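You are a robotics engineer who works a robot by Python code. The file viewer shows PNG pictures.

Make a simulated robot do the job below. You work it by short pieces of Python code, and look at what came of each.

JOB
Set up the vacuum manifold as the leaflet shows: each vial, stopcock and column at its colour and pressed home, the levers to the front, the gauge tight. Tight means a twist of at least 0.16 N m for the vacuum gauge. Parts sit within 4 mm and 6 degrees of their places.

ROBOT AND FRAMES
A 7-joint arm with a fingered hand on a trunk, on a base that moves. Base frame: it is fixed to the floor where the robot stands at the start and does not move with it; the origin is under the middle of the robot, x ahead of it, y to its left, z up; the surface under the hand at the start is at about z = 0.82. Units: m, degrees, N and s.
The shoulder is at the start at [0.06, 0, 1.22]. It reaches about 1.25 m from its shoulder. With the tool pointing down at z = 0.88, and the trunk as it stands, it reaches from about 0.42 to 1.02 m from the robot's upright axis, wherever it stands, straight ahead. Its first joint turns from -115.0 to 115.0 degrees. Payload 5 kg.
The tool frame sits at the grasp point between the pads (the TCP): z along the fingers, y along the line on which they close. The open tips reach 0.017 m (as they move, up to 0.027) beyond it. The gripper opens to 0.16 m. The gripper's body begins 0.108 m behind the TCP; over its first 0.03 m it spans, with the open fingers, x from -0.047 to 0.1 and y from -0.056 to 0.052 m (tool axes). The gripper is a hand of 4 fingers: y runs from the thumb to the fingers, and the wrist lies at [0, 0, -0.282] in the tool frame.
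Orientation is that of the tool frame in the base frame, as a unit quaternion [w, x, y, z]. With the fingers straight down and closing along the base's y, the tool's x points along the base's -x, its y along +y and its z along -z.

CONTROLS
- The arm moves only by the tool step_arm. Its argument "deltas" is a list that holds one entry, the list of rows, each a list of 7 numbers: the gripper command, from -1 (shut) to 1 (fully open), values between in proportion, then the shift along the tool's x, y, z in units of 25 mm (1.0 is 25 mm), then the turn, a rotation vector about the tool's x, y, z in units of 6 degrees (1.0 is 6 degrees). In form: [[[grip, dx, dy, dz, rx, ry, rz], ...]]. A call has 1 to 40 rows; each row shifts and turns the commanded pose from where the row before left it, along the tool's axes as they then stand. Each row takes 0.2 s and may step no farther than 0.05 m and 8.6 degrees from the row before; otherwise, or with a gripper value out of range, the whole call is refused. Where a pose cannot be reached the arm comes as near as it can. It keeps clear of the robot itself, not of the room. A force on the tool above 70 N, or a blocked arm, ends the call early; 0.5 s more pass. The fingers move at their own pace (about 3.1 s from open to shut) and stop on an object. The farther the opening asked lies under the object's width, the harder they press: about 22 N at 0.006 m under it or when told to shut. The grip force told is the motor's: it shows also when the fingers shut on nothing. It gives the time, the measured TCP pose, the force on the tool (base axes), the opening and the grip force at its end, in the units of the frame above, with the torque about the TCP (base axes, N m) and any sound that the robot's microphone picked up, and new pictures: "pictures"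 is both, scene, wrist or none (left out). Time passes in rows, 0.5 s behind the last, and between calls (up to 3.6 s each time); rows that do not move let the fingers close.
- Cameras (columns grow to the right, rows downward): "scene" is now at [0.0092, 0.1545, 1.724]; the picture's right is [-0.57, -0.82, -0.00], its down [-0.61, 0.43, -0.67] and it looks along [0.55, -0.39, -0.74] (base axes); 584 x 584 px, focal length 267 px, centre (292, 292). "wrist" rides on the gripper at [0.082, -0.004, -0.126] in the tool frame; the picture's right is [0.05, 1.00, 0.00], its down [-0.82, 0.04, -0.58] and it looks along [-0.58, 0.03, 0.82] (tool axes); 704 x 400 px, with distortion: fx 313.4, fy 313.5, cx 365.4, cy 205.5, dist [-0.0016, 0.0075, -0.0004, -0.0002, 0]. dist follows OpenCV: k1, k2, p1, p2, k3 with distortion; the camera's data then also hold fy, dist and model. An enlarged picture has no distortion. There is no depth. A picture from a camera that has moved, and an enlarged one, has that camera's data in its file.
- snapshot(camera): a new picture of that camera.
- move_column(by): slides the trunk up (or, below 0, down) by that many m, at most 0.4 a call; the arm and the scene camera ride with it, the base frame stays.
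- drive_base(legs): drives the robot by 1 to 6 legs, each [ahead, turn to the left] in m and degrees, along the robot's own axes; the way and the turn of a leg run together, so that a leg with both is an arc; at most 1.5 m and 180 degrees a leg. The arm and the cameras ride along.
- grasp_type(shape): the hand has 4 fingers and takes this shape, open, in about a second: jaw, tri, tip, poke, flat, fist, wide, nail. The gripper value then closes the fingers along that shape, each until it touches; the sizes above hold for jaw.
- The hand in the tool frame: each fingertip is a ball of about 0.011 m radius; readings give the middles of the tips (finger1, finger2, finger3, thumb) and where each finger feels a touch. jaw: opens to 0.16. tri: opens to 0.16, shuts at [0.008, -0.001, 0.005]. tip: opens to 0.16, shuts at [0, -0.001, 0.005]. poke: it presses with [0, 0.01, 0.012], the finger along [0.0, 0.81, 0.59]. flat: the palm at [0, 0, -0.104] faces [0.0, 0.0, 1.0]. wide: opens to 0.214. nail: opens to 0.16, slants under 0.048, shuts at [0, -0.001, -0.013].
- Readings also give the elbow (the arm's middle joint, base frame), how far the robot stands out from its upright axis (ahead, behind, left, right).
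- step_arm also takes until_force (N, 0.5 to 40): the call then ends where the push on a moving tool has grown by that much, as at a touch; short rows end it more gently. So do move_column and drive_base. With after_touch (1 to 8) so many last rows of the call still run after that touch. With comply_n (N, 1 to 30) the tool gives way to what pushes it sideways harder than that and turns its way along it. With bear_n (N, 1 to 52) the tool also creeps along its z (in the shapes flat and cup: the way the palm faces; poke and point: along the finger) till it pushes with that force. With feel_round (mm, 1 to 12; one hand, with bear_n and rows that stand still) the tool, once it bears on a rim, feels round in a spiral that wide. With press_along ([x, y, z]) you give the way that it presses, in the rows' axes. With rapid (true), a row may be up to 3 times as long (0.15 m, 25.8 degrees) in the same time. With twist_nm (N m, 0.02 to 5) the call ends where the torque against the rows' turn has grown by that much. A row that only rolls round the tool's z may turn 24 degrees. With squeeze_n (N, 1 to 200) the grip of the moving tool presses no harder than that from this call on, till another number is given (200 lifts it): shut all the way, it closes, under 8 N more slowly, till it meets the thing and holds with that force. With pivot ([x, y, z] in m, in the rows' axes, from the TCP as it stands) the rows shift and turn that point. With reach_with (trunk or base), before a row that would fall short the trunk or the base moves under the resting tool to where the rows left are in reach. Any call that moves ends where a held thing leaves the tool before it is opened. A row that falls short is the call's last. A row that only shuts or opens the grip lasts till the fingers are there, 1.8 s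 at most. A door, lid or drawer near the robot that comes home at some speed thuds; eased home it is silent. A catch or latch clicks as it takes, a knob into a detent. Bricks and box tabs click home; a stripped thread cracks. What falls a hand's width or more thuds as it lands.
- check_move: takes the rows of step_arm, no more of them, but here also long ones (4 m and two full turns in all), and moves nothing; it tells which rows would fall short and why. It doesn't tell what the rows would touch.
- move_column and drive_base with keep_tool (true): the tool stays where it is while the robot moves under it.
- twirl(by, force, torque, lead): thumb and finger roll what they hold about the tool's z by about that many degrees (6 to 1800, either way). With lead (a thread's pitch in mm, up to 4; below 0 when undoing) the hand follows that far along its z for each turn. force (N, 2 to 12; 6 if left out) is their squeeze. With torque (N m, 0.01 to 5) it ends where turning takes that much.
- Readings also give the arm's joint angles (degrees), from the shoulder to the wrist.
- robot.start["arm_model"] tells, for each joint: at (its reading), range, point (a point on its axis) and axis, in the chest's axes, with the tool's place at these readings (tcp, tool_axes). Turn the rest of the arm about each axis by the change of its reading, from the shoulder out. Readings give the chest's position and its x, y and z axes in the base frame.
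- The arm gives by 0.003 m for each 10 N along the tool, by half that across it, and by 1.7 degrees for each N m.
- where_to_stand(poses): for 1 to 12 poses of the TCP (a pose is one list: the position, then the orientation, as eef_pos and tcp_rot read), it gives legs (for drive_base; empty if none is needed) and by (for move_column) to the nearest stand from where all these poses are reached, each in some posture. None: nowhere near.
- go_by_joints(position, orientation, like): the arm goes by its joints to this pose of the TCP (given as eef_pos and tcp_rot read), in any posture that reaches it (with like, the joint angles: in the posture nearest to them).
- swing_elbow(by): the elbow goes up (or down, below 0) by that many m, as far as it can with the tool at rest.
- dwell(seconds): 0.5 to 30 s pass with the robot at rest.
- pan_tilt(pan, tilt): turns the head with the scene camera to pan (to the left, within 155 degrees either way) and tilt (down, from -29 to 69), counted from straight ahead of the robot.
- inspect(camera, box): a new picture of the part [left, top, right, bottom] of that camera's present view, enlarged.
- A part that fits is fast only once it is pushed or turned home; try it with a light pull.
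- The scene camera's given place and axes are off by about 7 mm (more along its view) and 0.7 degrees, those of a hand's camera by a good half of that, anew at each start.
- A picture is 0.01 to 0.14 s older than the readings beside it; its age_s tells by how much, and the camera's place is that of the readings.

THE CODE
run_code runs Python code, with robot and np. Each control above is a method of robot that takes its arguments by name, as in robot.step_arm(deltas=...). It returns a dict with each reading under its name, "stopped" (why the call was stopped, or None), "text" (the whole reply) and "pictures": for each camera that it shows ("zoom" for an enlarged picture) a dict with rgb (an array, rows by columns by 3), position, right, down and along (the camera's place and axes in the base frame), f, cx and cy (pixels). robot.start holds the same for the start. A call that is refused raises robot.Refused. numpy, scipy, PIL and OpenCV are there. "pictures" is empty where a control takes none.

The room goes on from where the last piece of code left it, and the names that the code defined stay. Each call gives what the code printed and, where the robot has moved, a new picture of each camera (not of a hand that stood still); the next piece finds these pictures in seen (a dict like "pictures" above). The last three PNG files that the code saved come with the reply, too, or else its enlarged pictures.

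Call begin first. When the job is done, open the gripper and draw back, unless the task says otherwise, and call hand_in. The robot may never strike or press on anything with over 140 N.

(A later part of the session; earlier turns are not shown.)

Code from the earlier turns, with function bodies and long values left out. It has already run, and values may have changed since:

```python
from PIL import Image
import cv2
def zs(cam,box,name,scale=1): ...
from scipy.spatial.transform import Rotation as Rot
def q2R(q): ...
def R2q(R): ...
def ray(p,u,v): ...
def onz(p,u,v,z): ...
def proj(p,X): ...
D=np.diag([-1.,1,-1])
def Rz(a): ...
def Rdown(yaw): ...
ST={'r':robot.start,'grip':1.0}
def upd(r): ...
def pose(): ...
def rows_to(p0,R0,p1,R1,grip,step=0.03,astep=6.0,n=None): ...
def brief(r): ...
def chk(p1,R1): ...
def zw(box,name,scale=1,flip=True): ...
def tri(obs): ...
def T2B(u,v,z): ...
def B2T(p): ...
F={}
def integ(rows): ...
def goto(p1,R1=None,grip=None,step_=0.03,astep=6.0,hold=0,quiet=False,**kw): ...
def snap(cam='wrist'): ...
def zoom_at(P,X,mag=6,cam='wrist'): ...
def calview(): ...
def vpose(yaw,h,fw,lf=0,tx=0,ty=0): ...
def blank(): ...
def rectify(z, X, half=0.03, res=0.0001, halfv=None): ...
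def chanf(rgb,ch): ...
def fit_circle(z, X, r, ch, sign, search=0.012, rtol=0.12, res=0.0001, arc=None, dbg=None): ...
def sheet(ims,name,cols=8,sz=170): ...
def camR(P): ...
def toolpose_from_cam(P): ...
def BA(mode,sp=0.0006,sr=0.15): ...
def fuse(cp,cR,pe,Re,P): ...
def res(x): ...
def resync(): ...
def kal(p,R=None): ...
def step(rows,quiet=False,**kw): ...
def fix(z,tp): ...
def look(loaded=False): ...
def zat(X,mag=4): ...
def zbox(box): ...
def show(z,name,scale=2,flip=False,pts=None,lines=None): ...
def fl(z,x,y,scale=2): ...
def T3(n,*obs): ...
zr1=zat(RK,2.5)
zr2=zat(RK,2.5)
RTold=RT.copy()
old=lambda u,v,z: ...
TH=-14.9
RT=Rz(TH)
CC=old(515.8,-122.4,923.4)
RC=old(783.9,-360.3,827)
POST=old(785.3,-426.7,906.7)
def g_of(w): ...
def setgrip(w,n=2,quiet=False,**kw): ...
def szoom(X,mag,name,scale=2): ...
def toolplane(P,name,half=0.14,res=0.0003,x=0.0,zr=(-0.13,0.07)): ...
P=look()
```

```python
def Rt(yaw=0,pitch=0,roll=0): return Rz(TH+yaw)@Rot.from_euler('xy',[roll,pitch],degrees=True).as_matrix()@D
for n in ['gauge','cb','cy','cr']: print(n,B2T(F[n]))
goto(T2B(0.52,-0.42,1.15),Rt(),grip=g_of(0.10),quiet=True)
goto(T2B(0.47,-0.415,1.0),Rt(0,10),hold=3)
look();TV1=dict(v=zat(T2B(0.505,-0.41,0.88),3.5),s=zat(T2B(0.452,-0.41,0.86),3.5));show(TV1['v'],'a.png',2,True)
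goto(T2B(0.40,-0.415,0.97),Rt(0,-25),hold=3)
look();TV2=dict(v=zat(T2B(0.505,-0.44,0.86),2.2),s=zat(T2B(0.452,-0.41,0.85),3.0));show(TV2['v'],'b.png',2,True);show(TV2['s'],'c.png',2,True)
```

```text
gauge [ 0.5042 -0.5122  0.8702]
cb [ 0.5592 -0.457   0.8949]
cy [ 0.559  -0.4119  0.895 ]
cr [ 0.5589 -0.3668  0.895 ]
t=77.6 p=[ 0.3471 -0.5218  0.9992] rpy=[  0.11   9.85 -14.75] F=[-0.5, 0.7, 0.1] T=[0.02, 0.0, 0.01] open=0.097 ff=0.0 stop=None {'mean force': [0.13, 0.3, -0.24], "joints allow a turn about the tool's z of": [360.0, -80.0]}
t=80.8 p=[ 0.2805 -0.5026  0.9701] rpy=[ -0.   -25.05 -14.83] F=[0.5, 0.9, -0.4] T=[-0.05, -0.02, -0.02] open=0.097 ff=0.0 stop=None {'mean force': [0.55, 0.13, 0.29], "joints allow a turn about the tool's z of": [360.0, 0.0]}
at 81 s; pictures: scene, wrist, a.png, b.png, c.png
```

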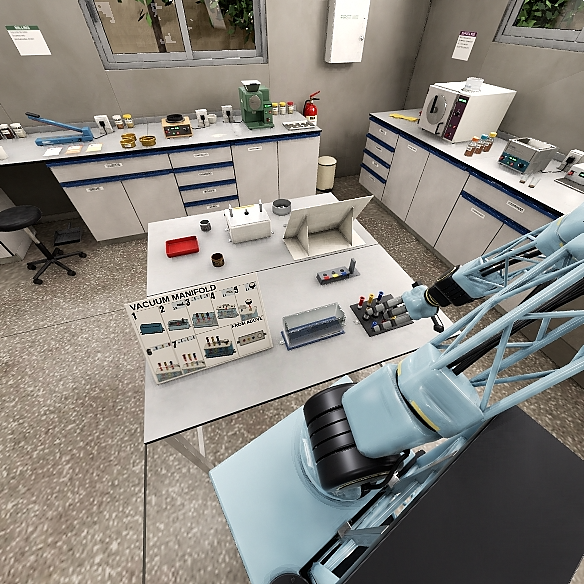

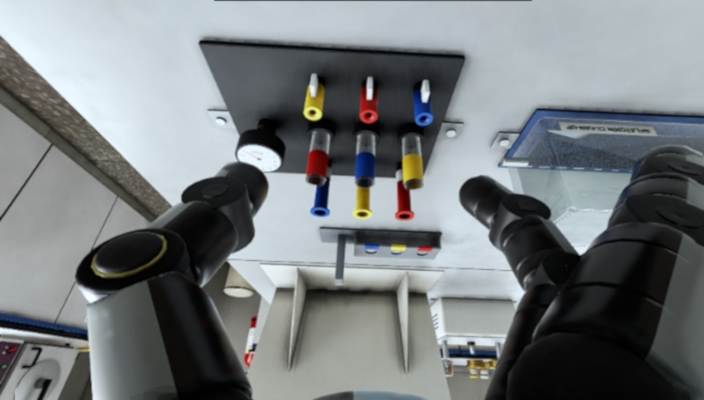

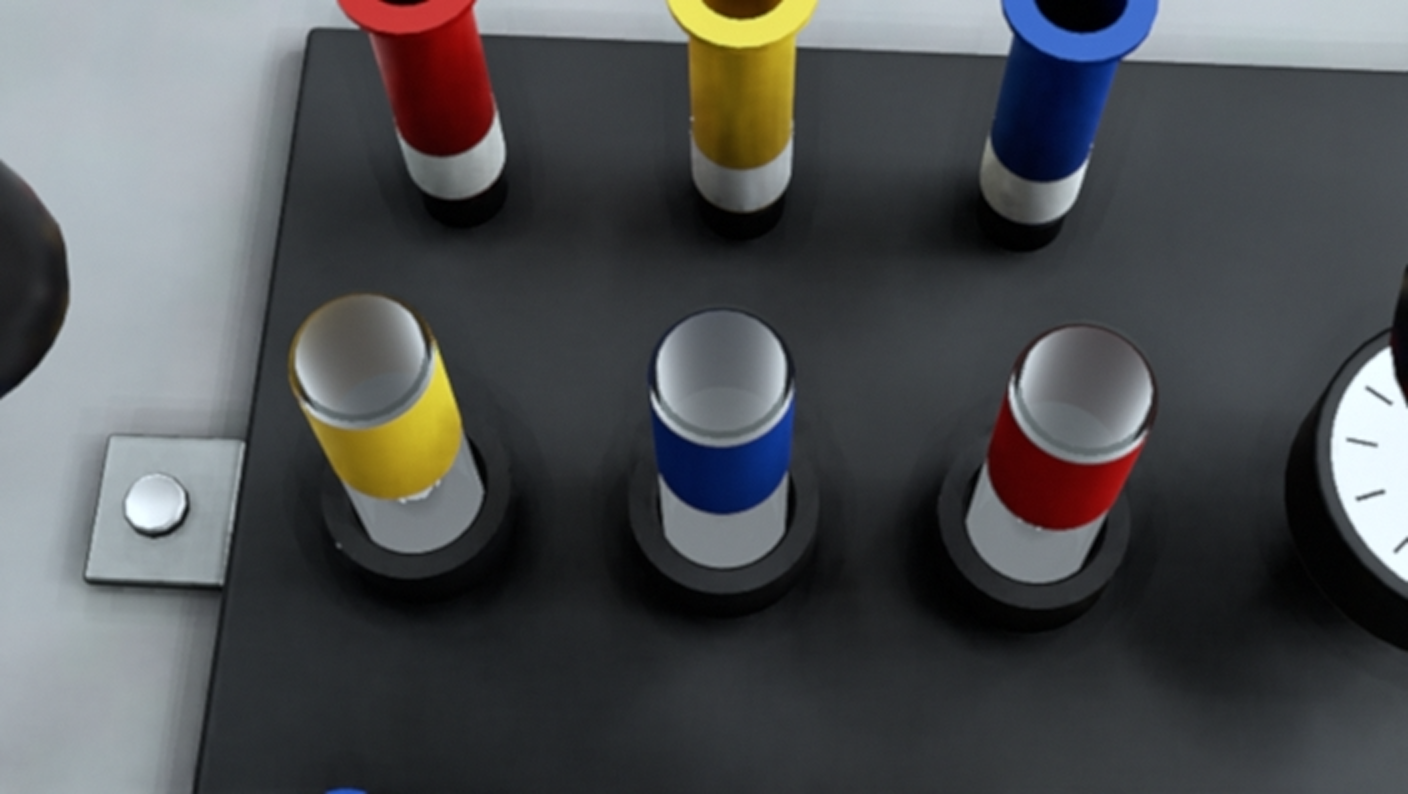

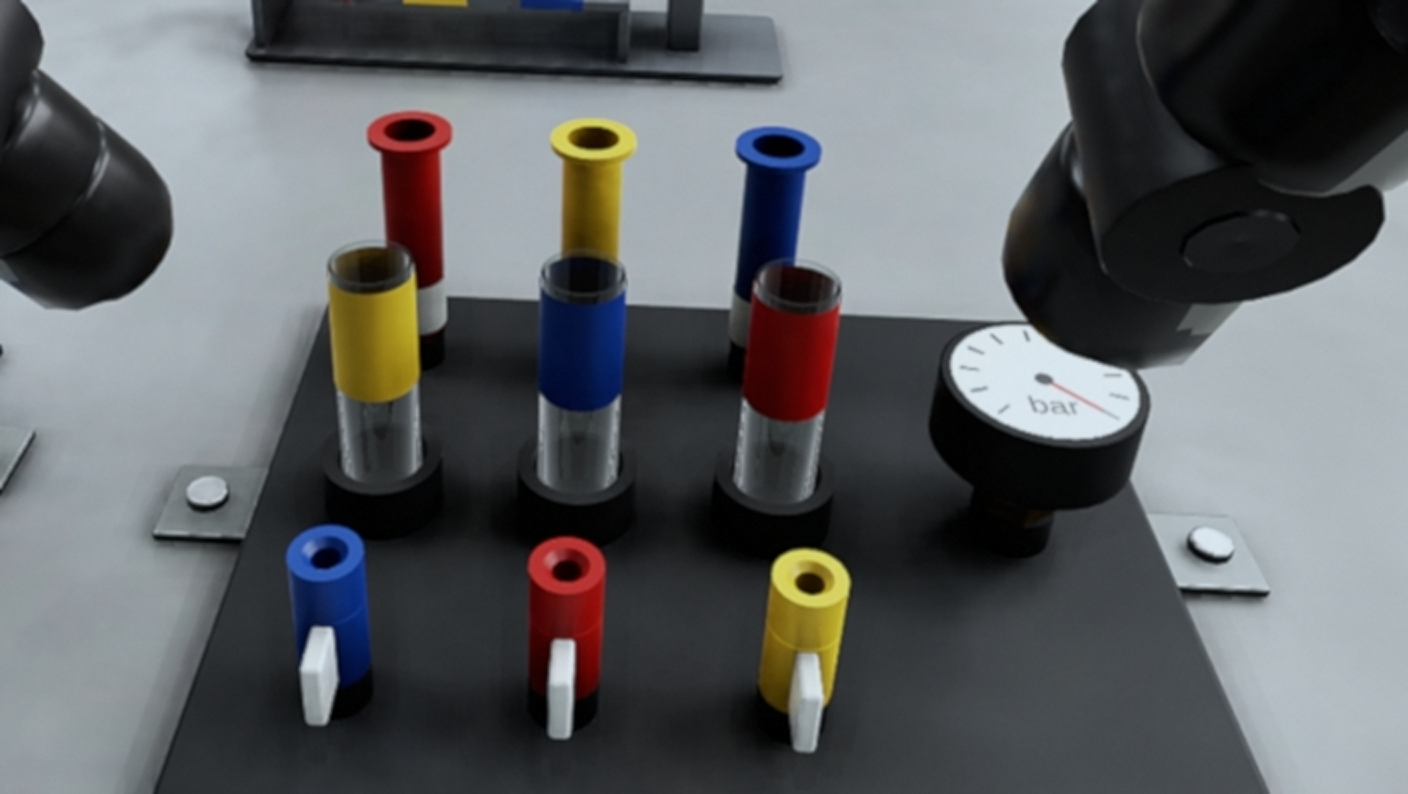

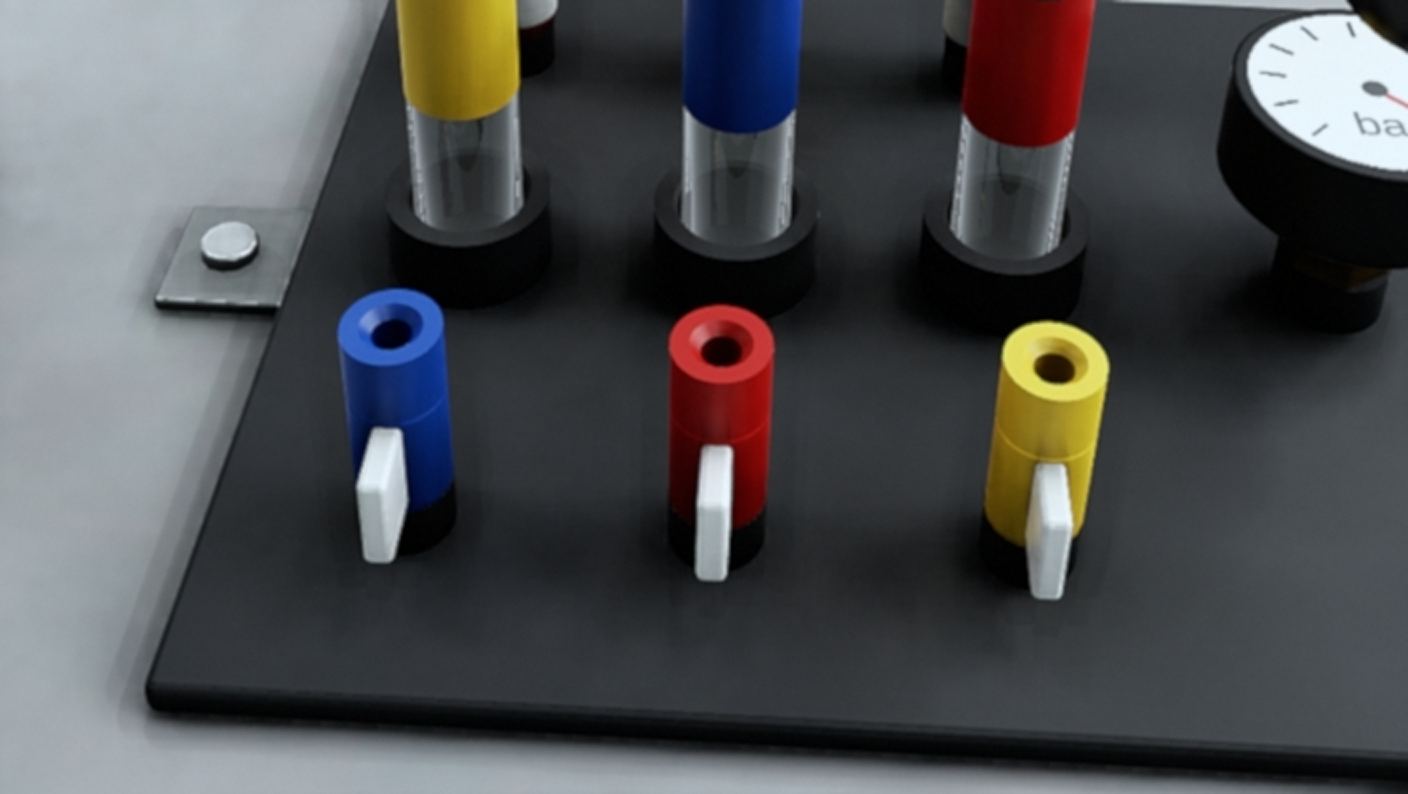

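```python
F['vy']=T3('vy',(TV1['v'],362,355),(TV2['v'],372,263))
F['vb']=T3('vb',(TV1['v'],722,372),(TV2['v'],583,274))
F['vr']=T3('vr',(TV1['v'],1083,389),(TV2['v'],798,285))
T3('bolt',(TV1['v'],156,503),(TV2['v'],207,491),(TV2['s'],230,242))
T3('tab corner',(TV1['v'],84,580),(TV2['v'],153,536),(TV2['s'],155,302))
T3('cup',(TV1['v'],724,500),(TV2['s'],735,212))
show(TV1['s'],'a.png',2,True)
def plane_u(z,x,y,u):
    o,d=ray(*fl(z,x,y));o=B2T(o);d=B2T(d);return ((o+d*(u-o[0])/d[0])*1000).round(1)
for n,xy in dict(bandtop=(583,303),bandbot=(581,409)).items(): print(n,plane_u(TV2['v'],*xy,0.504-0.0085))
print('cup bottom',plane_u(TV2['s'],735,318,0.504-0.0125))
print('tray front top/bottom', B2T(onz(*fl(TV2['s'],700,703),0.829)),B2T(onz(*fl(TV1['v'],700,43),0.829)))
for n,xy in dict(l=(648,372),r=(796,372)).items(): print(n,B2T(onz(*fl(TV1['v'],*xy),F['vb'][2])))
```

```text
vy [ 503.9 -367.5  892.3] [0.02, 0.02]
vb [ 504.  -412.3  891.9] [0.18, 0.18]
vr [ 504.1 -457.3  891.6] [0.03, 0.03]
bolt [ 503.9 -324.9  825.5] [0.33, 0.22, 0.14]
tab corner [ 492.4 -315.1  822. ] [0.15, 0.18, 0.23]
cup [ 505.  -412.1  837.2] [0.23, 0.23]
bandtop [ 495.5 -412.5  890.5]
bandbot [ 495.5 -412.8  862.6]
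cup bottom [ 491.5 -412.8  826.3]
tray front top/bottom [ 0.4194 -0.4117  0.829 ] [ 0.5867 -0.4041  0.829 ]
l [ 0.5035 -0.4033  0.8919]
r [ 0.5045 -0.4216  0.8919]
at 81 s; pictures: a.png
```

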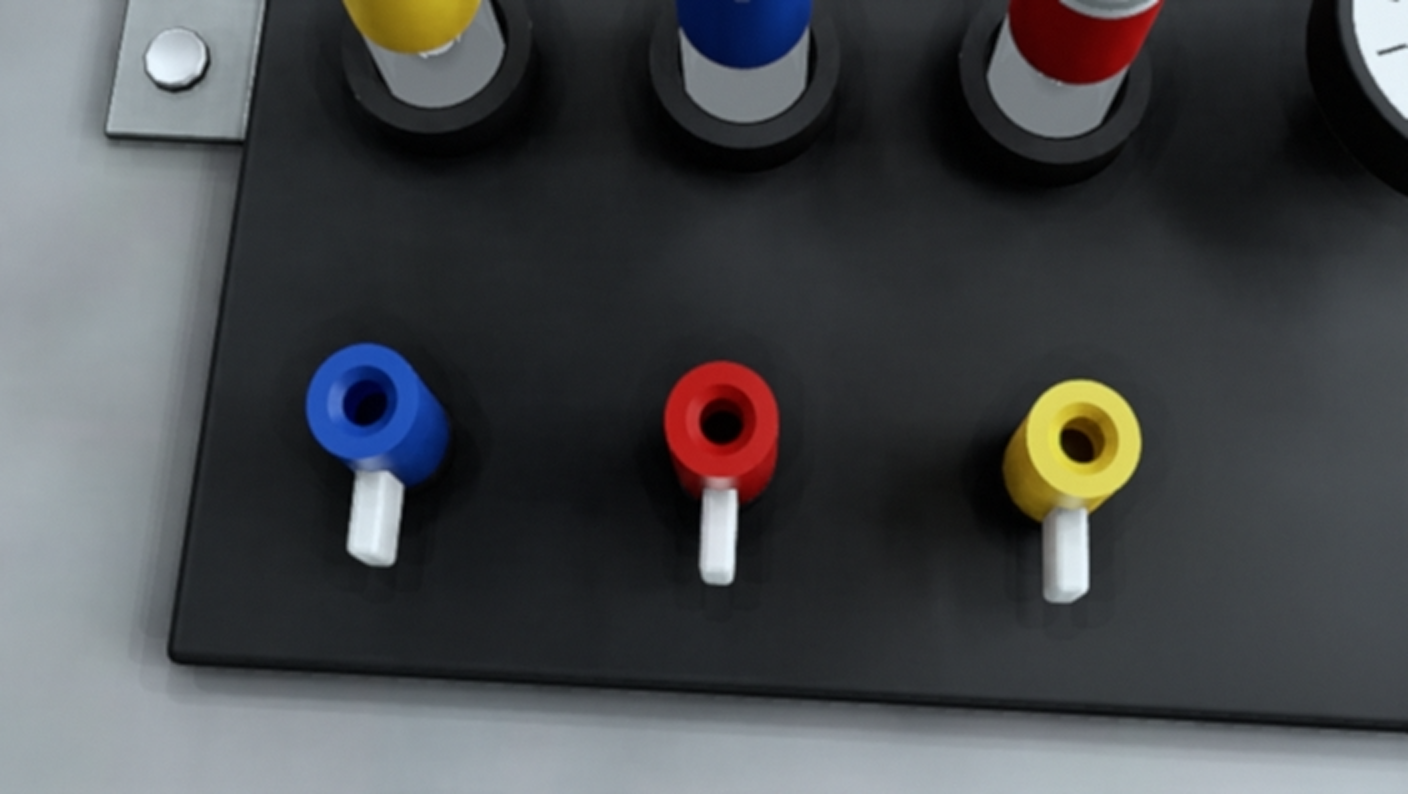

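```python
F['sb']=T3('sb',(TV1['s'],363,402),(TV2['s'],391,326))
F['sr']=T3('sr',(TV1['s'],722,420),(TV2['s'],721,344))
F['sy']=T3('sy',(TV1['s'],1084,438),(TV2['s'],1055,360))
goto(T2B(0.45,-0.415,1.03),Rt(),quiet=True)
goto(T2B(0.70,-0.44,1.02),Rt(0,0,3),grip=g_of(0.04),quiet=True)
r=goto(POST+[0,0,0.04],Rt(0,0,3),hold=6)
look();zr3=zat(POST+RT@[0,0.05,-0.04],2.0);show(zr3,'a.png',2,True,pts=[POST,old(782.7,-285.6,852.5),old(783.5,-330.3,852.5),old(784.3,-375.1,852.5),old(756.3,-465.1,827),old(769.4,-273.6,853)])
```

```text
sb [ 448.6 -367.3  864.2] [0.15, 0.15]
sr [ 448.8 -412.3  863.9] [0.2, 0.2]
sy [ 448.9 -457.5  864.1] [0.16, 0.16]
t=86.7 p=[ 0.6375 -0.6267  0.9461] rpy=[  3.1    0.17 -14.71] F=[0.7, 0.7, -0.4] T=[0.01, 0.01, 0.0] open=0.0402 ff=0.0 stop=None {'mean force': [0.36, -0.25, 0.02], "joints allow a turn about the tool's z of": [320.0, -70.0]}
at 87 s; pictures: scene, wrist, a.png
```

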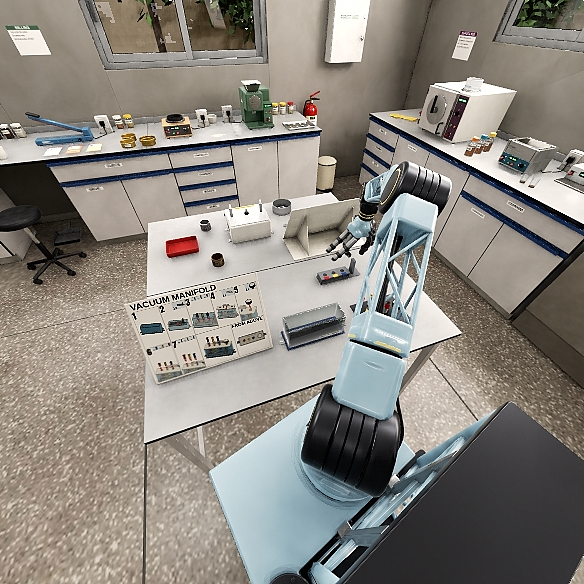

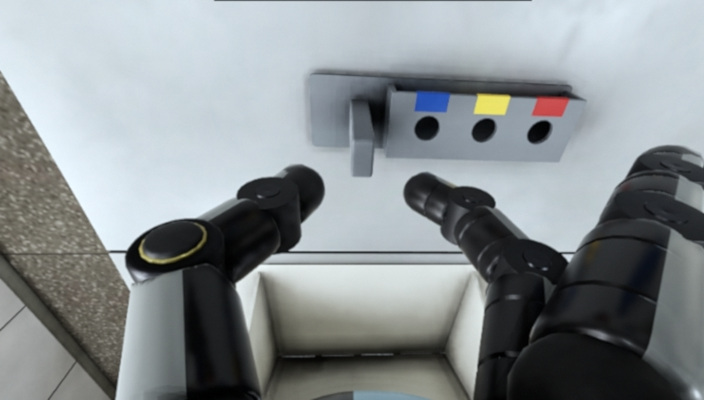

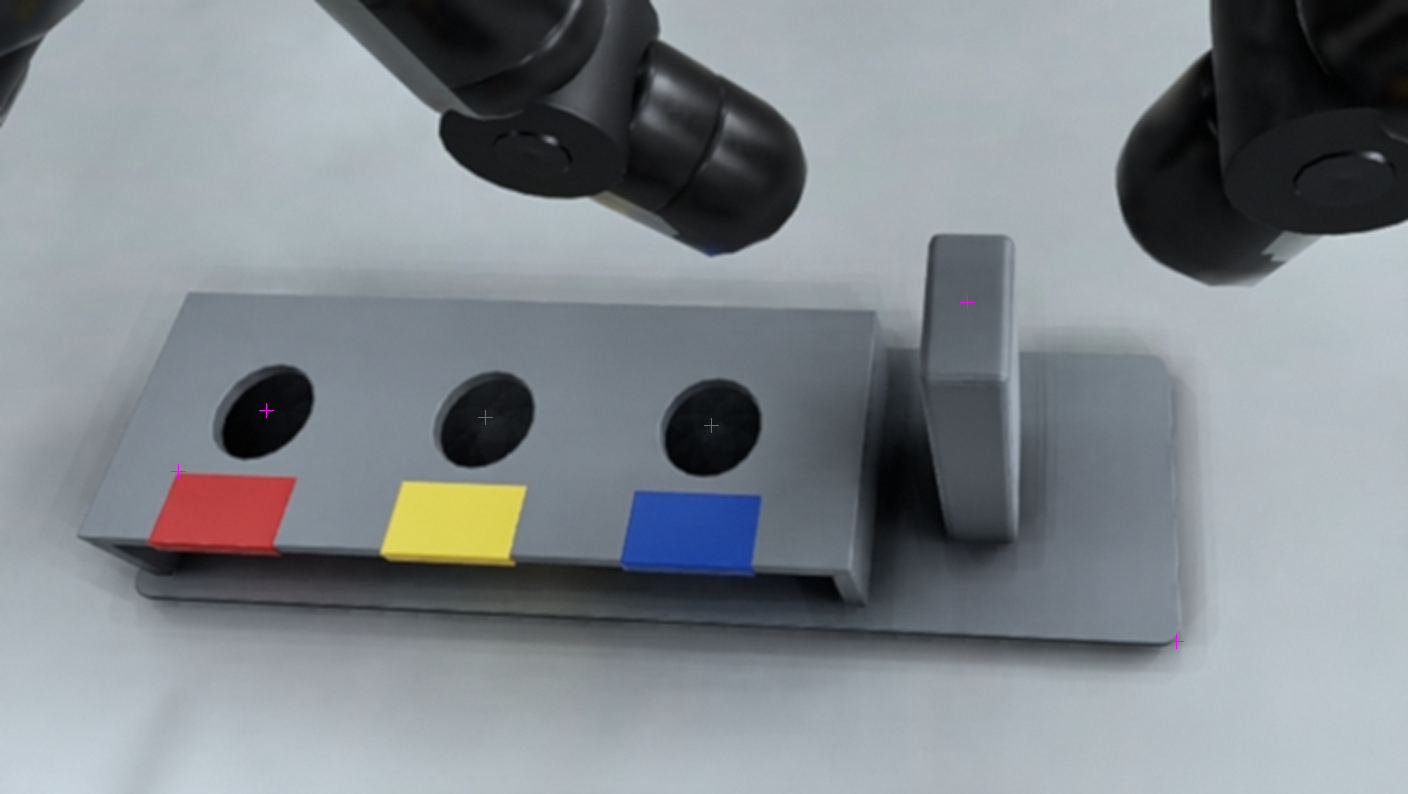

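```python
hr=T3('hr',(zr1,362,248),(zr2,350,257),(zr3,264,412));hb=T3('hb',(zr1,783,261),(zr2,781,271),(zr3,711,427))
print(np.linalg.norm(hr-hb))
POST=T3('post',(zr1,1080,113),(zr2,1068,247),(zr3,968,304))
T3('baseFR',(zr1,1197,456),(zr2,1198,436),(zr3,1180,642))
tgt=POST+RT@[0,0.0005,0];tgt[2]=0.9035
r=goto(tgt,Rt(0,0,3),step_=0.008,until_force=4,hold=1)
r=setgrip(0.02,quiet=True)
r=setgrip(0.0,n=4,squeeze_n=20)
look(True);z=zat(POST+RT@[0,0.05,-0.04],2.0);show(z,'a.png',2,True,pts=[POST,hr,hb])
```

```text
hr [ 776.9 -300.5  852.6] [0.18, 0.27, 0.35]
hb [ 776.8 -390.1  852.5] [0.22, 0.13, 0.29]
0.08954359332534906
post [ 776.9 -441.8  906.6] [0.46, 0.41, 0.16]
baseFR [ 747.3 -479.9  826.5] [0.42, 0.1, 0.38]
t=89.0 p=[ 0.6367 -0.6266  0.9033] rpy=[  3.1    0.17 -14.71] F=[-0.4, 0.4, 0.2] T=[0.04, 0.0, -0.02] open=0.0402 ff=0.0 stop=None {"joints allow a turn about the tool's z of": [320.0, -70.0]}
t=93.4 p=[ 0.6368 -0.6265  0.9032] rpy=[  3.1    0.17 -14.71] F=[-0.7, 0.7, 0.0] T=[0.01, 0.0, 0.03] open=0.0091 ff=19.9 stop=None {'mean force': [-0.63, 0.15, -0.06], 'touch': [None, [0.0, 0.0087, 0.0048], None, [0.0005, -0.0064, 0.004]], "joints allow a turn about the tool's z of": [320.0, -70.0]}
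[[0.0303, 0.0979, 0.0041], [0.0003, 0.0144, 0.0063], [-0.0296, 0.0978, 0.0034], [-0.0005, -0.0161, 0.0035]]
at 93 s; pictures: scene, wrist, a.png
```

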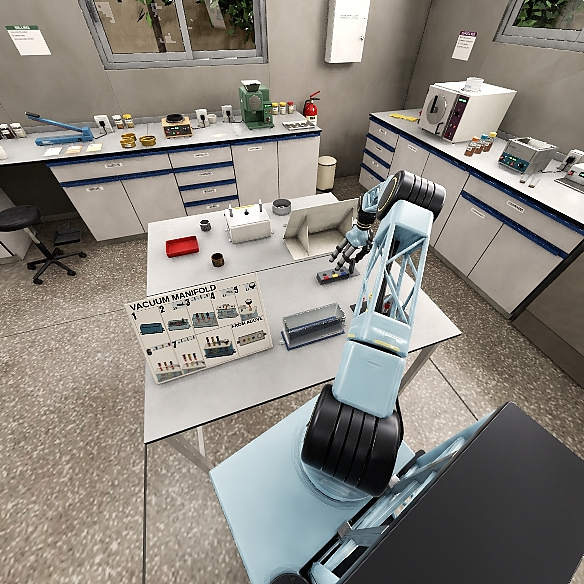

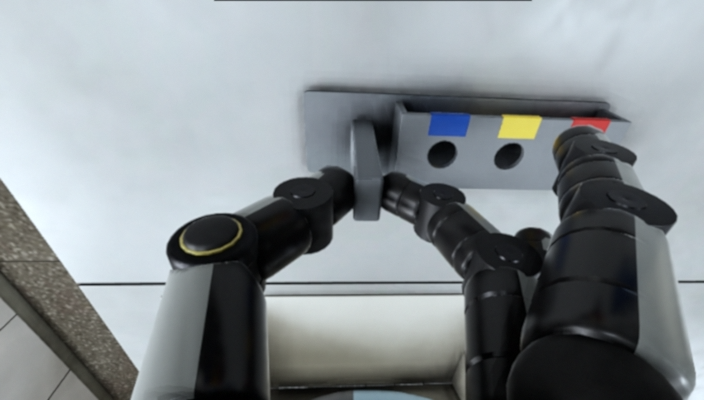

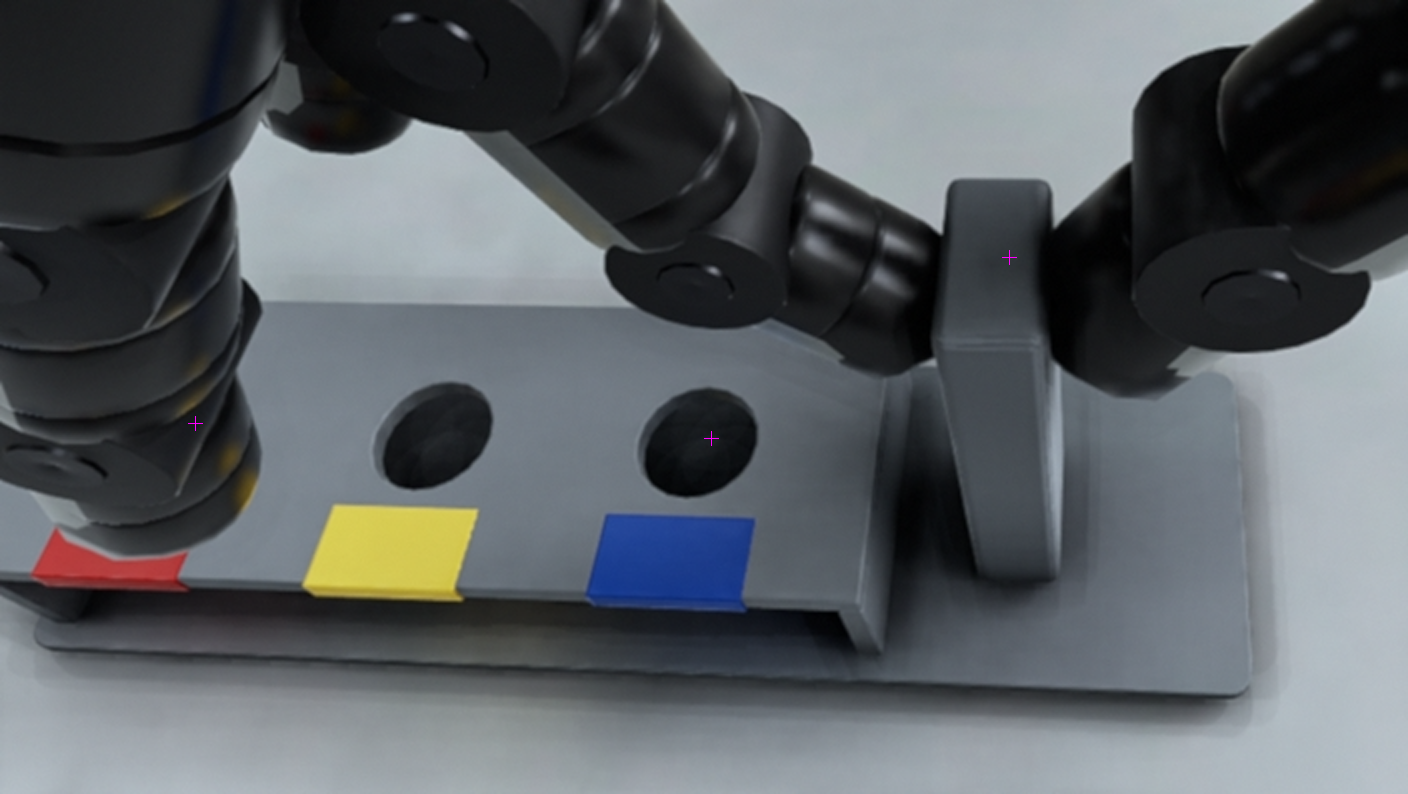

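```python
f0=np.array(upd(robot.dwell(seconds=2))['force']);print(f0,ST['r']['fingertips'])
for sq in [12,8,5]:
    r=step([[-1,0,0,0,0,0,0]]*8,squeeze_n=sq,quiet=True);print(sq,r['opening'],r['finger_force'],r['fingertips'])
```

```text
[0.  0.  0.1] [[0.0303, 0.0979, 0.0041], [0.0003, 0.0144, 0.0063], [-0.0296, 0.0978, 0.0034], [-0.0005, -0.0161, 0.0035]]
12 0.0097 11.6 [[0.0303, 0.0979, 0.0041], [0.0003, 0.0144, 0.0063], [-0.0296, 0.0978, 0.0034], [-0.0005, -0.0161, 0.0035]]
8 0.0095 7.4 [[0.0303, 0.0979, 0.0041], [0.0003, 0.0144, 0.0063], [-0.0296, 0.0978, 0.0034], [-0.0001, -0.0167, 0.004]]
5 0.0085 4.8 [[0.0294, 0.0987, 0.0022], [0.0004, 0.0167, 0.0058], [-0.0304, 0.0989, 0.002], [-0.0001, -0.0167, 0.004]]
at 101 s; pictures: scene, wrist
```

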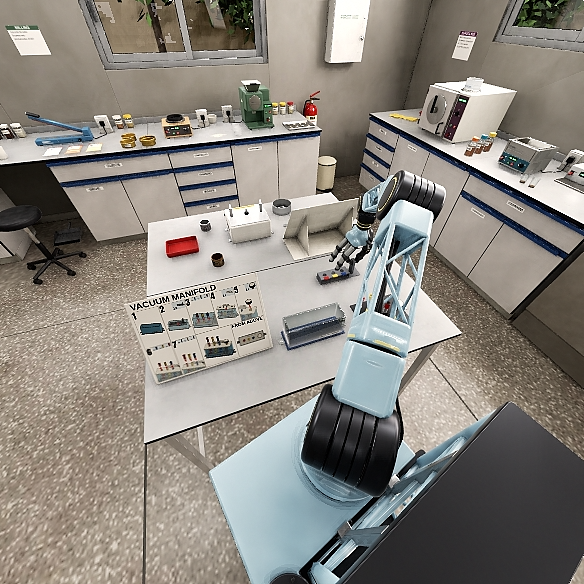

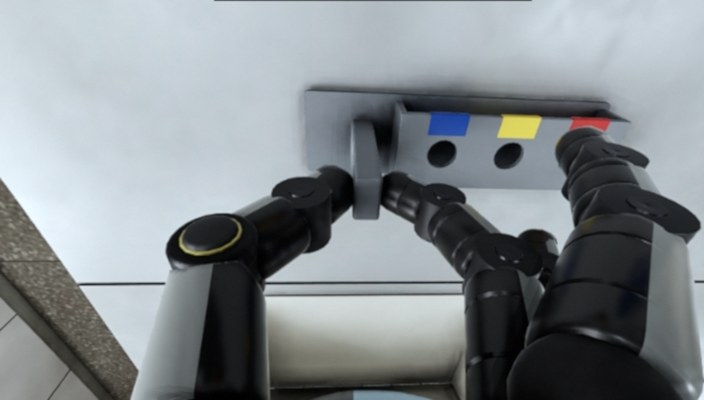

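```python
for w in [0.03,0.018,0.014,0.010,0.007]:
    r=step([[g_of(w),0,0,0,0,0,0]]*6,squeeze_n=20,quiet=True);print(w,r['opening'],r['finger_force'],r['fingertips'],r.get('touch'))
```

```text
0.03 0.0305 0.1 [[0.0302, 0.1183, -0.0091], [-0.0006, 0.0249, 0.0059], [-0.03, 0.1241, -0.0149], [-0.0006, -0.0272, 0.0044]] None
0.018 0.0146 0.8 [[0.0297, 0.115, -0.0072], [0.0009, 0.0177, 0.0059], [-0.0297, 0.1181, -0.009], [0.001, -0.0188, 0.0041]] [None, None, None, [-0.001, -0.0063, 0.004]]
0.014 0.0154 0.1 [[0.0305, 0.1247, -0.0152], [-0.0001, 0.0182, 0.0061], [-0.0301, 0.125, -0.0148], [-0.0002, -0.0206, 0.0046]] None
0.01 0.0113 6.4 [[0.0295, 0.1029, 0.0018], [-0.0001, 0.0141, 0.0068], [-0.0299, 0.0961, 0.0041], [-0.0007, -0.0183, 0.0044]] [None, [0.0001, 0.0058, 0.0051], None, [0.0003, -0.0085, 0.004]]
0.007 0.0107 13.5 [[0.0293, 0.095, 0.0042], [0.0005, 0.0147, 0.0056], [-0.0292, 0.0952, 0.0032], [-0.0001, -0.0174, 0.0046]] [None, [0.0, 0.0055, 0.0042], None, [0.0005, -0.0074, 0.0036]]
at 110 s; pictures: scene, wrist
```

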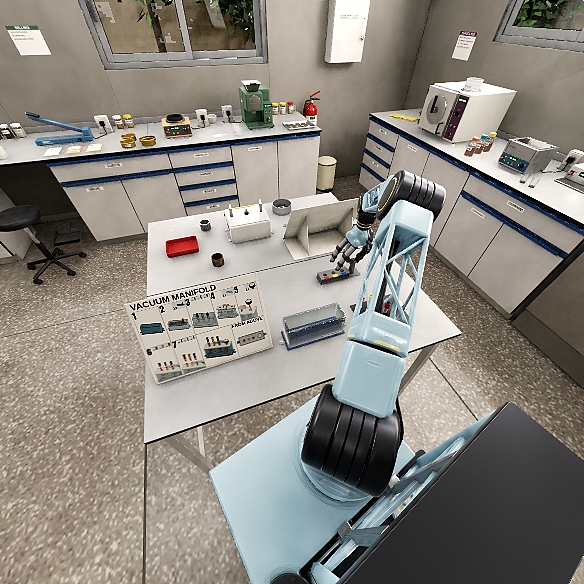

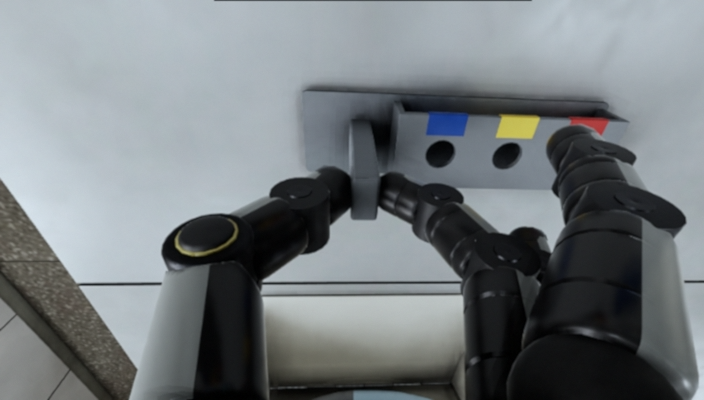

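```python
r=setgrip(0.04,quiet=True)
goto(POST+[0,0,0.06],step_=0.015,quiet=True)
goto(T2B(0.70,-0.44,1.03),Rt(-90),quiet=True)
goto(T2B(0.70,-0.44,1.03),Rt(-180),quiet=True)
r=goto(POST+[0,0,0.04],Rt(-180,0,4),hold=3);print(r['joint angles'])
look();zr4=zat(POST+RT@[0,0.05,-0.04],2.0);show(zr4,'a.png',2,True,pts=[POST,hr,hb])
p0,R0=ST['cp'],ST['cR']
print(robot.check_move(deltas=[rows_to(p0,R0,T2B(0.5134,-0.199,1.05),R0,1,0.05)+rows_to(T2B(0.5134,-0.199,1.05),R0,T2B(0.5134,-0.199,0.91),R0,1,0.05)])['text'])
```

```text
t=123.0 p=[ 0.6367 -0.6258  0.9442] rpy=[  3.73  -0.2  165.05] F=[1.2, -0.8, 0.4] T=[0.01, -0.01, -0.02] open=0.0399 ff=0.1 stop=None {'mean force': [0.31, -0.39, -0.36], "joints allow a turn about the tool's z of": [140.0, -260.0]}
[33.9, 58.9, -23.3, 68.6, 20.4, 54.6, 47.0]
every row is in reach
fingertips at the last pose, as now bent (base frame): [[0.442, -0.451, 0.933], [0.437, -0.353, 0.906], [0.384, -0.435, 0.933], [0.453, -0.293, 0.903]]
at 123 s; pictures: scene, wrist, a.png
```

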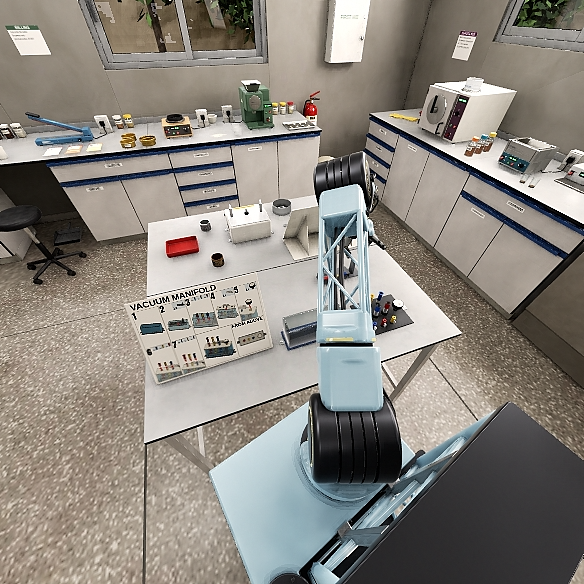

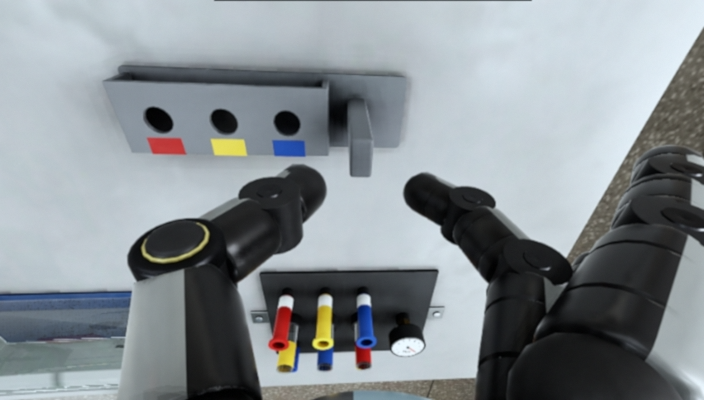

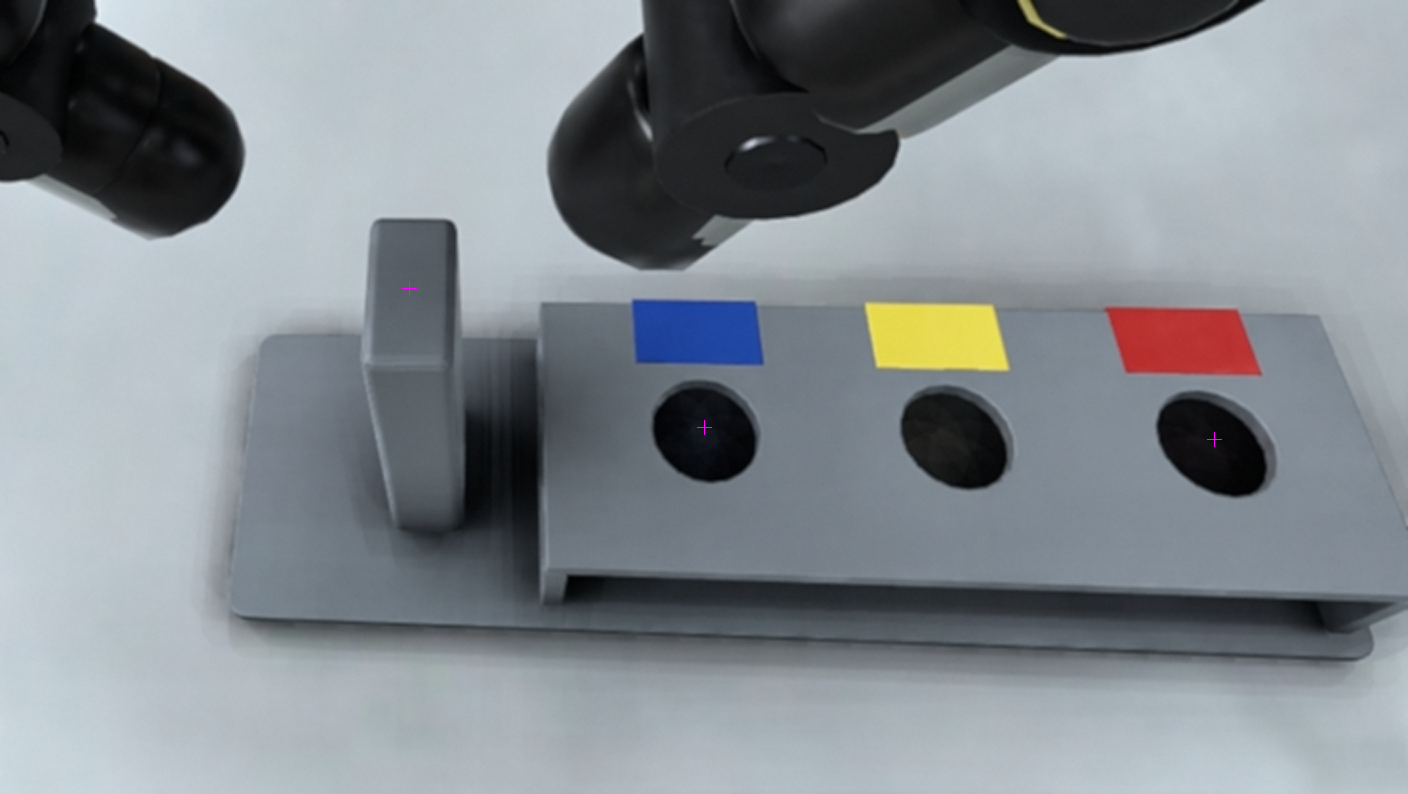

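```python
POST=T3('post',(zr1,1080,113),(zr2,1068,247),(zr3,968,304),(zr4,411,290))
hr=T3('hr',(zr1,362,248),(zr2,350,257),(zr3,264,412),(zr4,1216,443));hb=T3('hb',(zr1,783,261),(zr2,781,271),(zr3,711,427),(zr4,706,431))
T3('baseBR',(zr1,1161,224),(zr2,1192,165),(zr3,1168,355),(zr4,229,616));T3('baseFR',(zr1,1197,456),(zr2,1198,436),(zr3,1180,642),(zr4,264,335))
print('BL',B2T(onz(*fl(zr4,1381,656),0.825)),'FL',B2T(onz(*fl(zr3,129,595),0.825)))
tgt=POST+RT@[0,-0.0005,0];tgt[2]=0.9040
r=goto(tgt,Rt(-180,0,4),step_=0.008,until_force=4,hold=1)
r=setgrip(0.02,quiet=True)
r=setgrip(0.0,n=4,squeeze_n=20)
GP=ST['cp'].copy()
look(True);zg0=zbox([60,30,450,250])
r=goto(GP+[0,0,0.02],step_=0.004,hold=5)
look(True);zg1=zbox([60,30,450,250]);show(zg0,'a.png',2,True);show(zg1,'b.png',2,True)
```

```text
post [ 777.  -441.8  906.3] [0.38, 0.52, 0.16, 0.27]
hr [ 777.1 -300.2  852.1] [0.24, 0.27, 0.43, 0.24]
hb [ 777.1 -389.9  851.8] [0.33, 0.24, 0.33, 0.29]
baseBR [ 806.7 -480.4  825.7] [0.42, 0.44, 0.37, 0.49]
baseFR [ 747.5 -480.   825.6] [0.42, 0.35, 0.4, 0.33]
BL [ 0.8061 -0.2686  0.825 ] FL [ 0.7475 -0.2685  0.825 ]
t=125.1 p=[ 0.6392 -0.6269  0.9024] rpy=[  3.73  -0.2  165.05] F=[0.1, 0.5, 0.5] T=[-0.01, 0.03, -0.03] open=0.0399 ff=0.2 stop=None {"joints allow a turn about the tool's z of": [140.0, -260.0]}
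t=130.5 p=[ 0.6391 -0.6269  0.9023] rpy=[  3.71  -0.09 164.94] F=[-1.0, -0.2, 0.0] T=[-0.04, -0.01, 0.01] open=0.0119 ff=20.4 stop=None {'mean force': [-0.1, 0.12, -0.23], 'touch': [None, [-0.0001, 0.0073, 0.0046], None, [-0.0005, -0.0073, 0.004]], "joints allow a turn about the tool's z of": [140.0, -260.0]}
[[0.0296, 0.0969, 0.0041], [0.0006, 0.0149, 0.0049], [-0.0301, 0.1007, 0.0019], [0.0004, -0.0167, 0.0035]]
t=132.6 p=[ 0.6375 -0.6266  0.923 ] rpy=[  3.71  -0.09 164.94] F=[-0.3, -0.1, -1.1] T=[-0.01, 0.02, 0.01] open=0.0119 ff=19.9 stop=None {'mean force': [0.23, 0.3, -0.52], 'touch': [None, [-0.0001, 0.0073, 0.0051], None, [-0.0001, -0.0068, 0.0057]], "joints allow a turn about the tool's z of": [140.0, -260.0]}
at 133 s; pictures: scene, wrist, a.png, b.png
```

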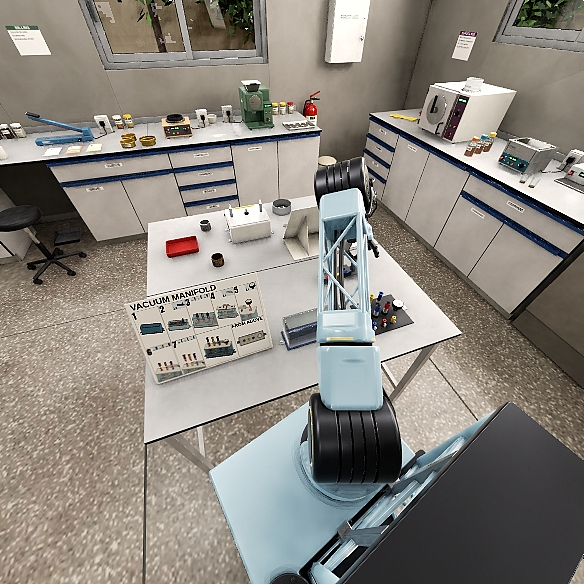

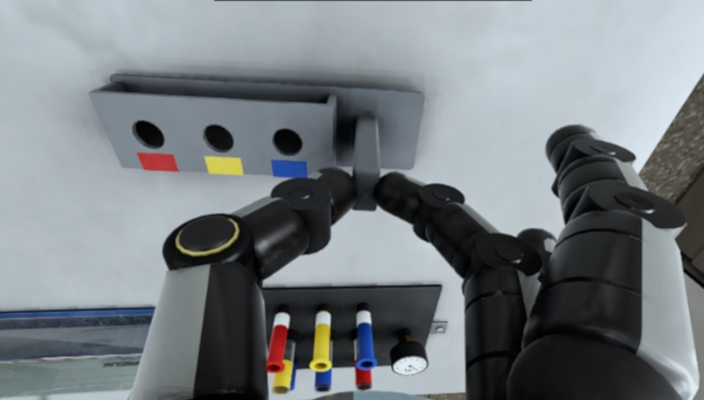

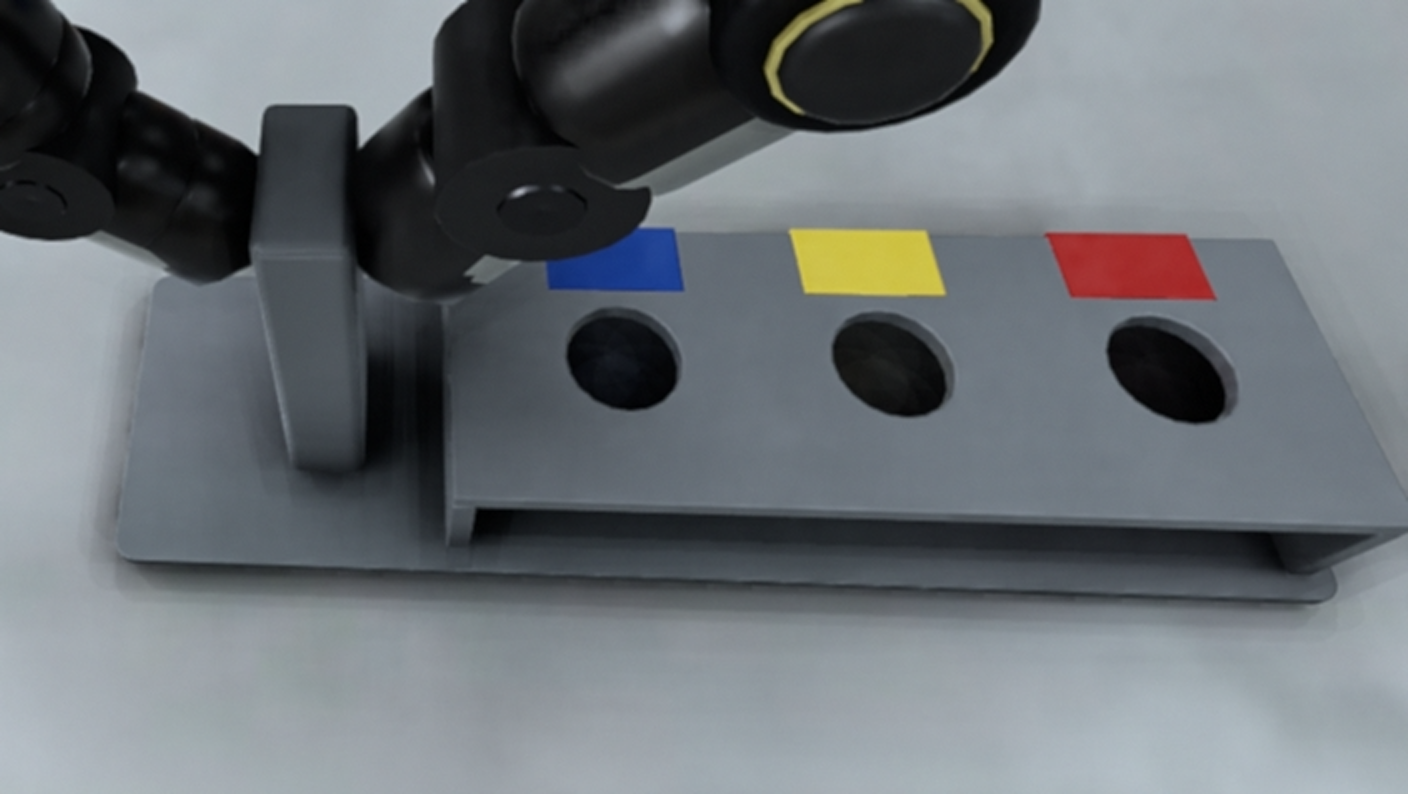

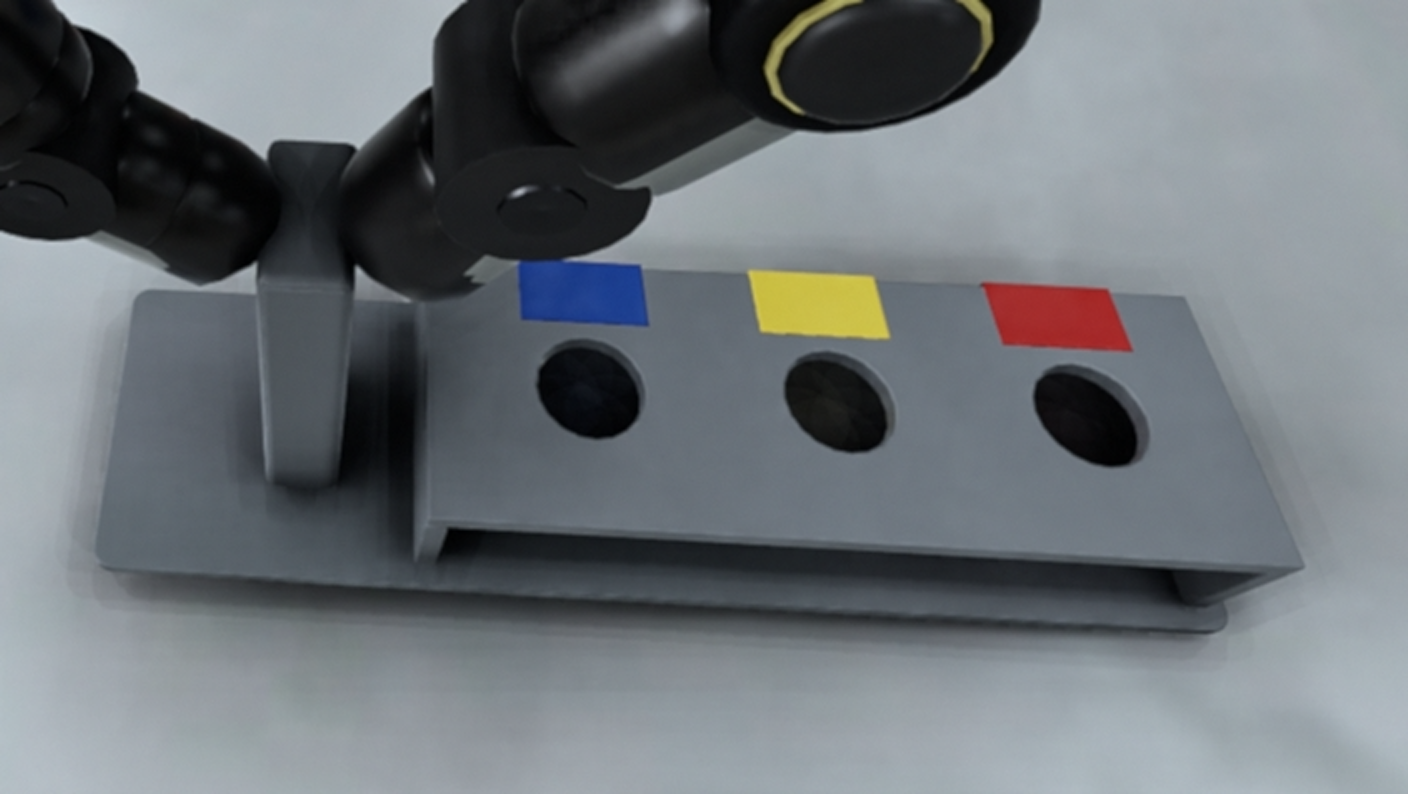

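```python
r=goto(GP+[0,0,0.004],step_=0.002,until_force=2.0,hold=2)
look(True);zg2=zbox([60,30,450,250]);show(zg2,'a.png',2,True)
```

```text
t=134.8 p=[ 0.6379 -0.6269  0.9124] rpy=[  3.6   -0.11 165.05] F=[0.3, -0.1, 0.0] T=[0.05, 0.02, -0.01] open=0.0119 ff=19.4 stop=stopped in row 8: the force on the tool changed by as much as was asked; the commanded pose now lies on the row's line, as far along as the tool got {'touch': [None, [-0.0004, 0.0075, 0.0057], None, [-0.0007, -0.0074, 0.0052]], "joints allow a turn about the tool's z of": [140.0, -260.0], 'stopped in row 8': "the force on the tool changed by as much as was asked; the commanded pose now lies on the row's line, as far along as the tool got"}
at 135 s; pictures: scene, wrist, a.png
```

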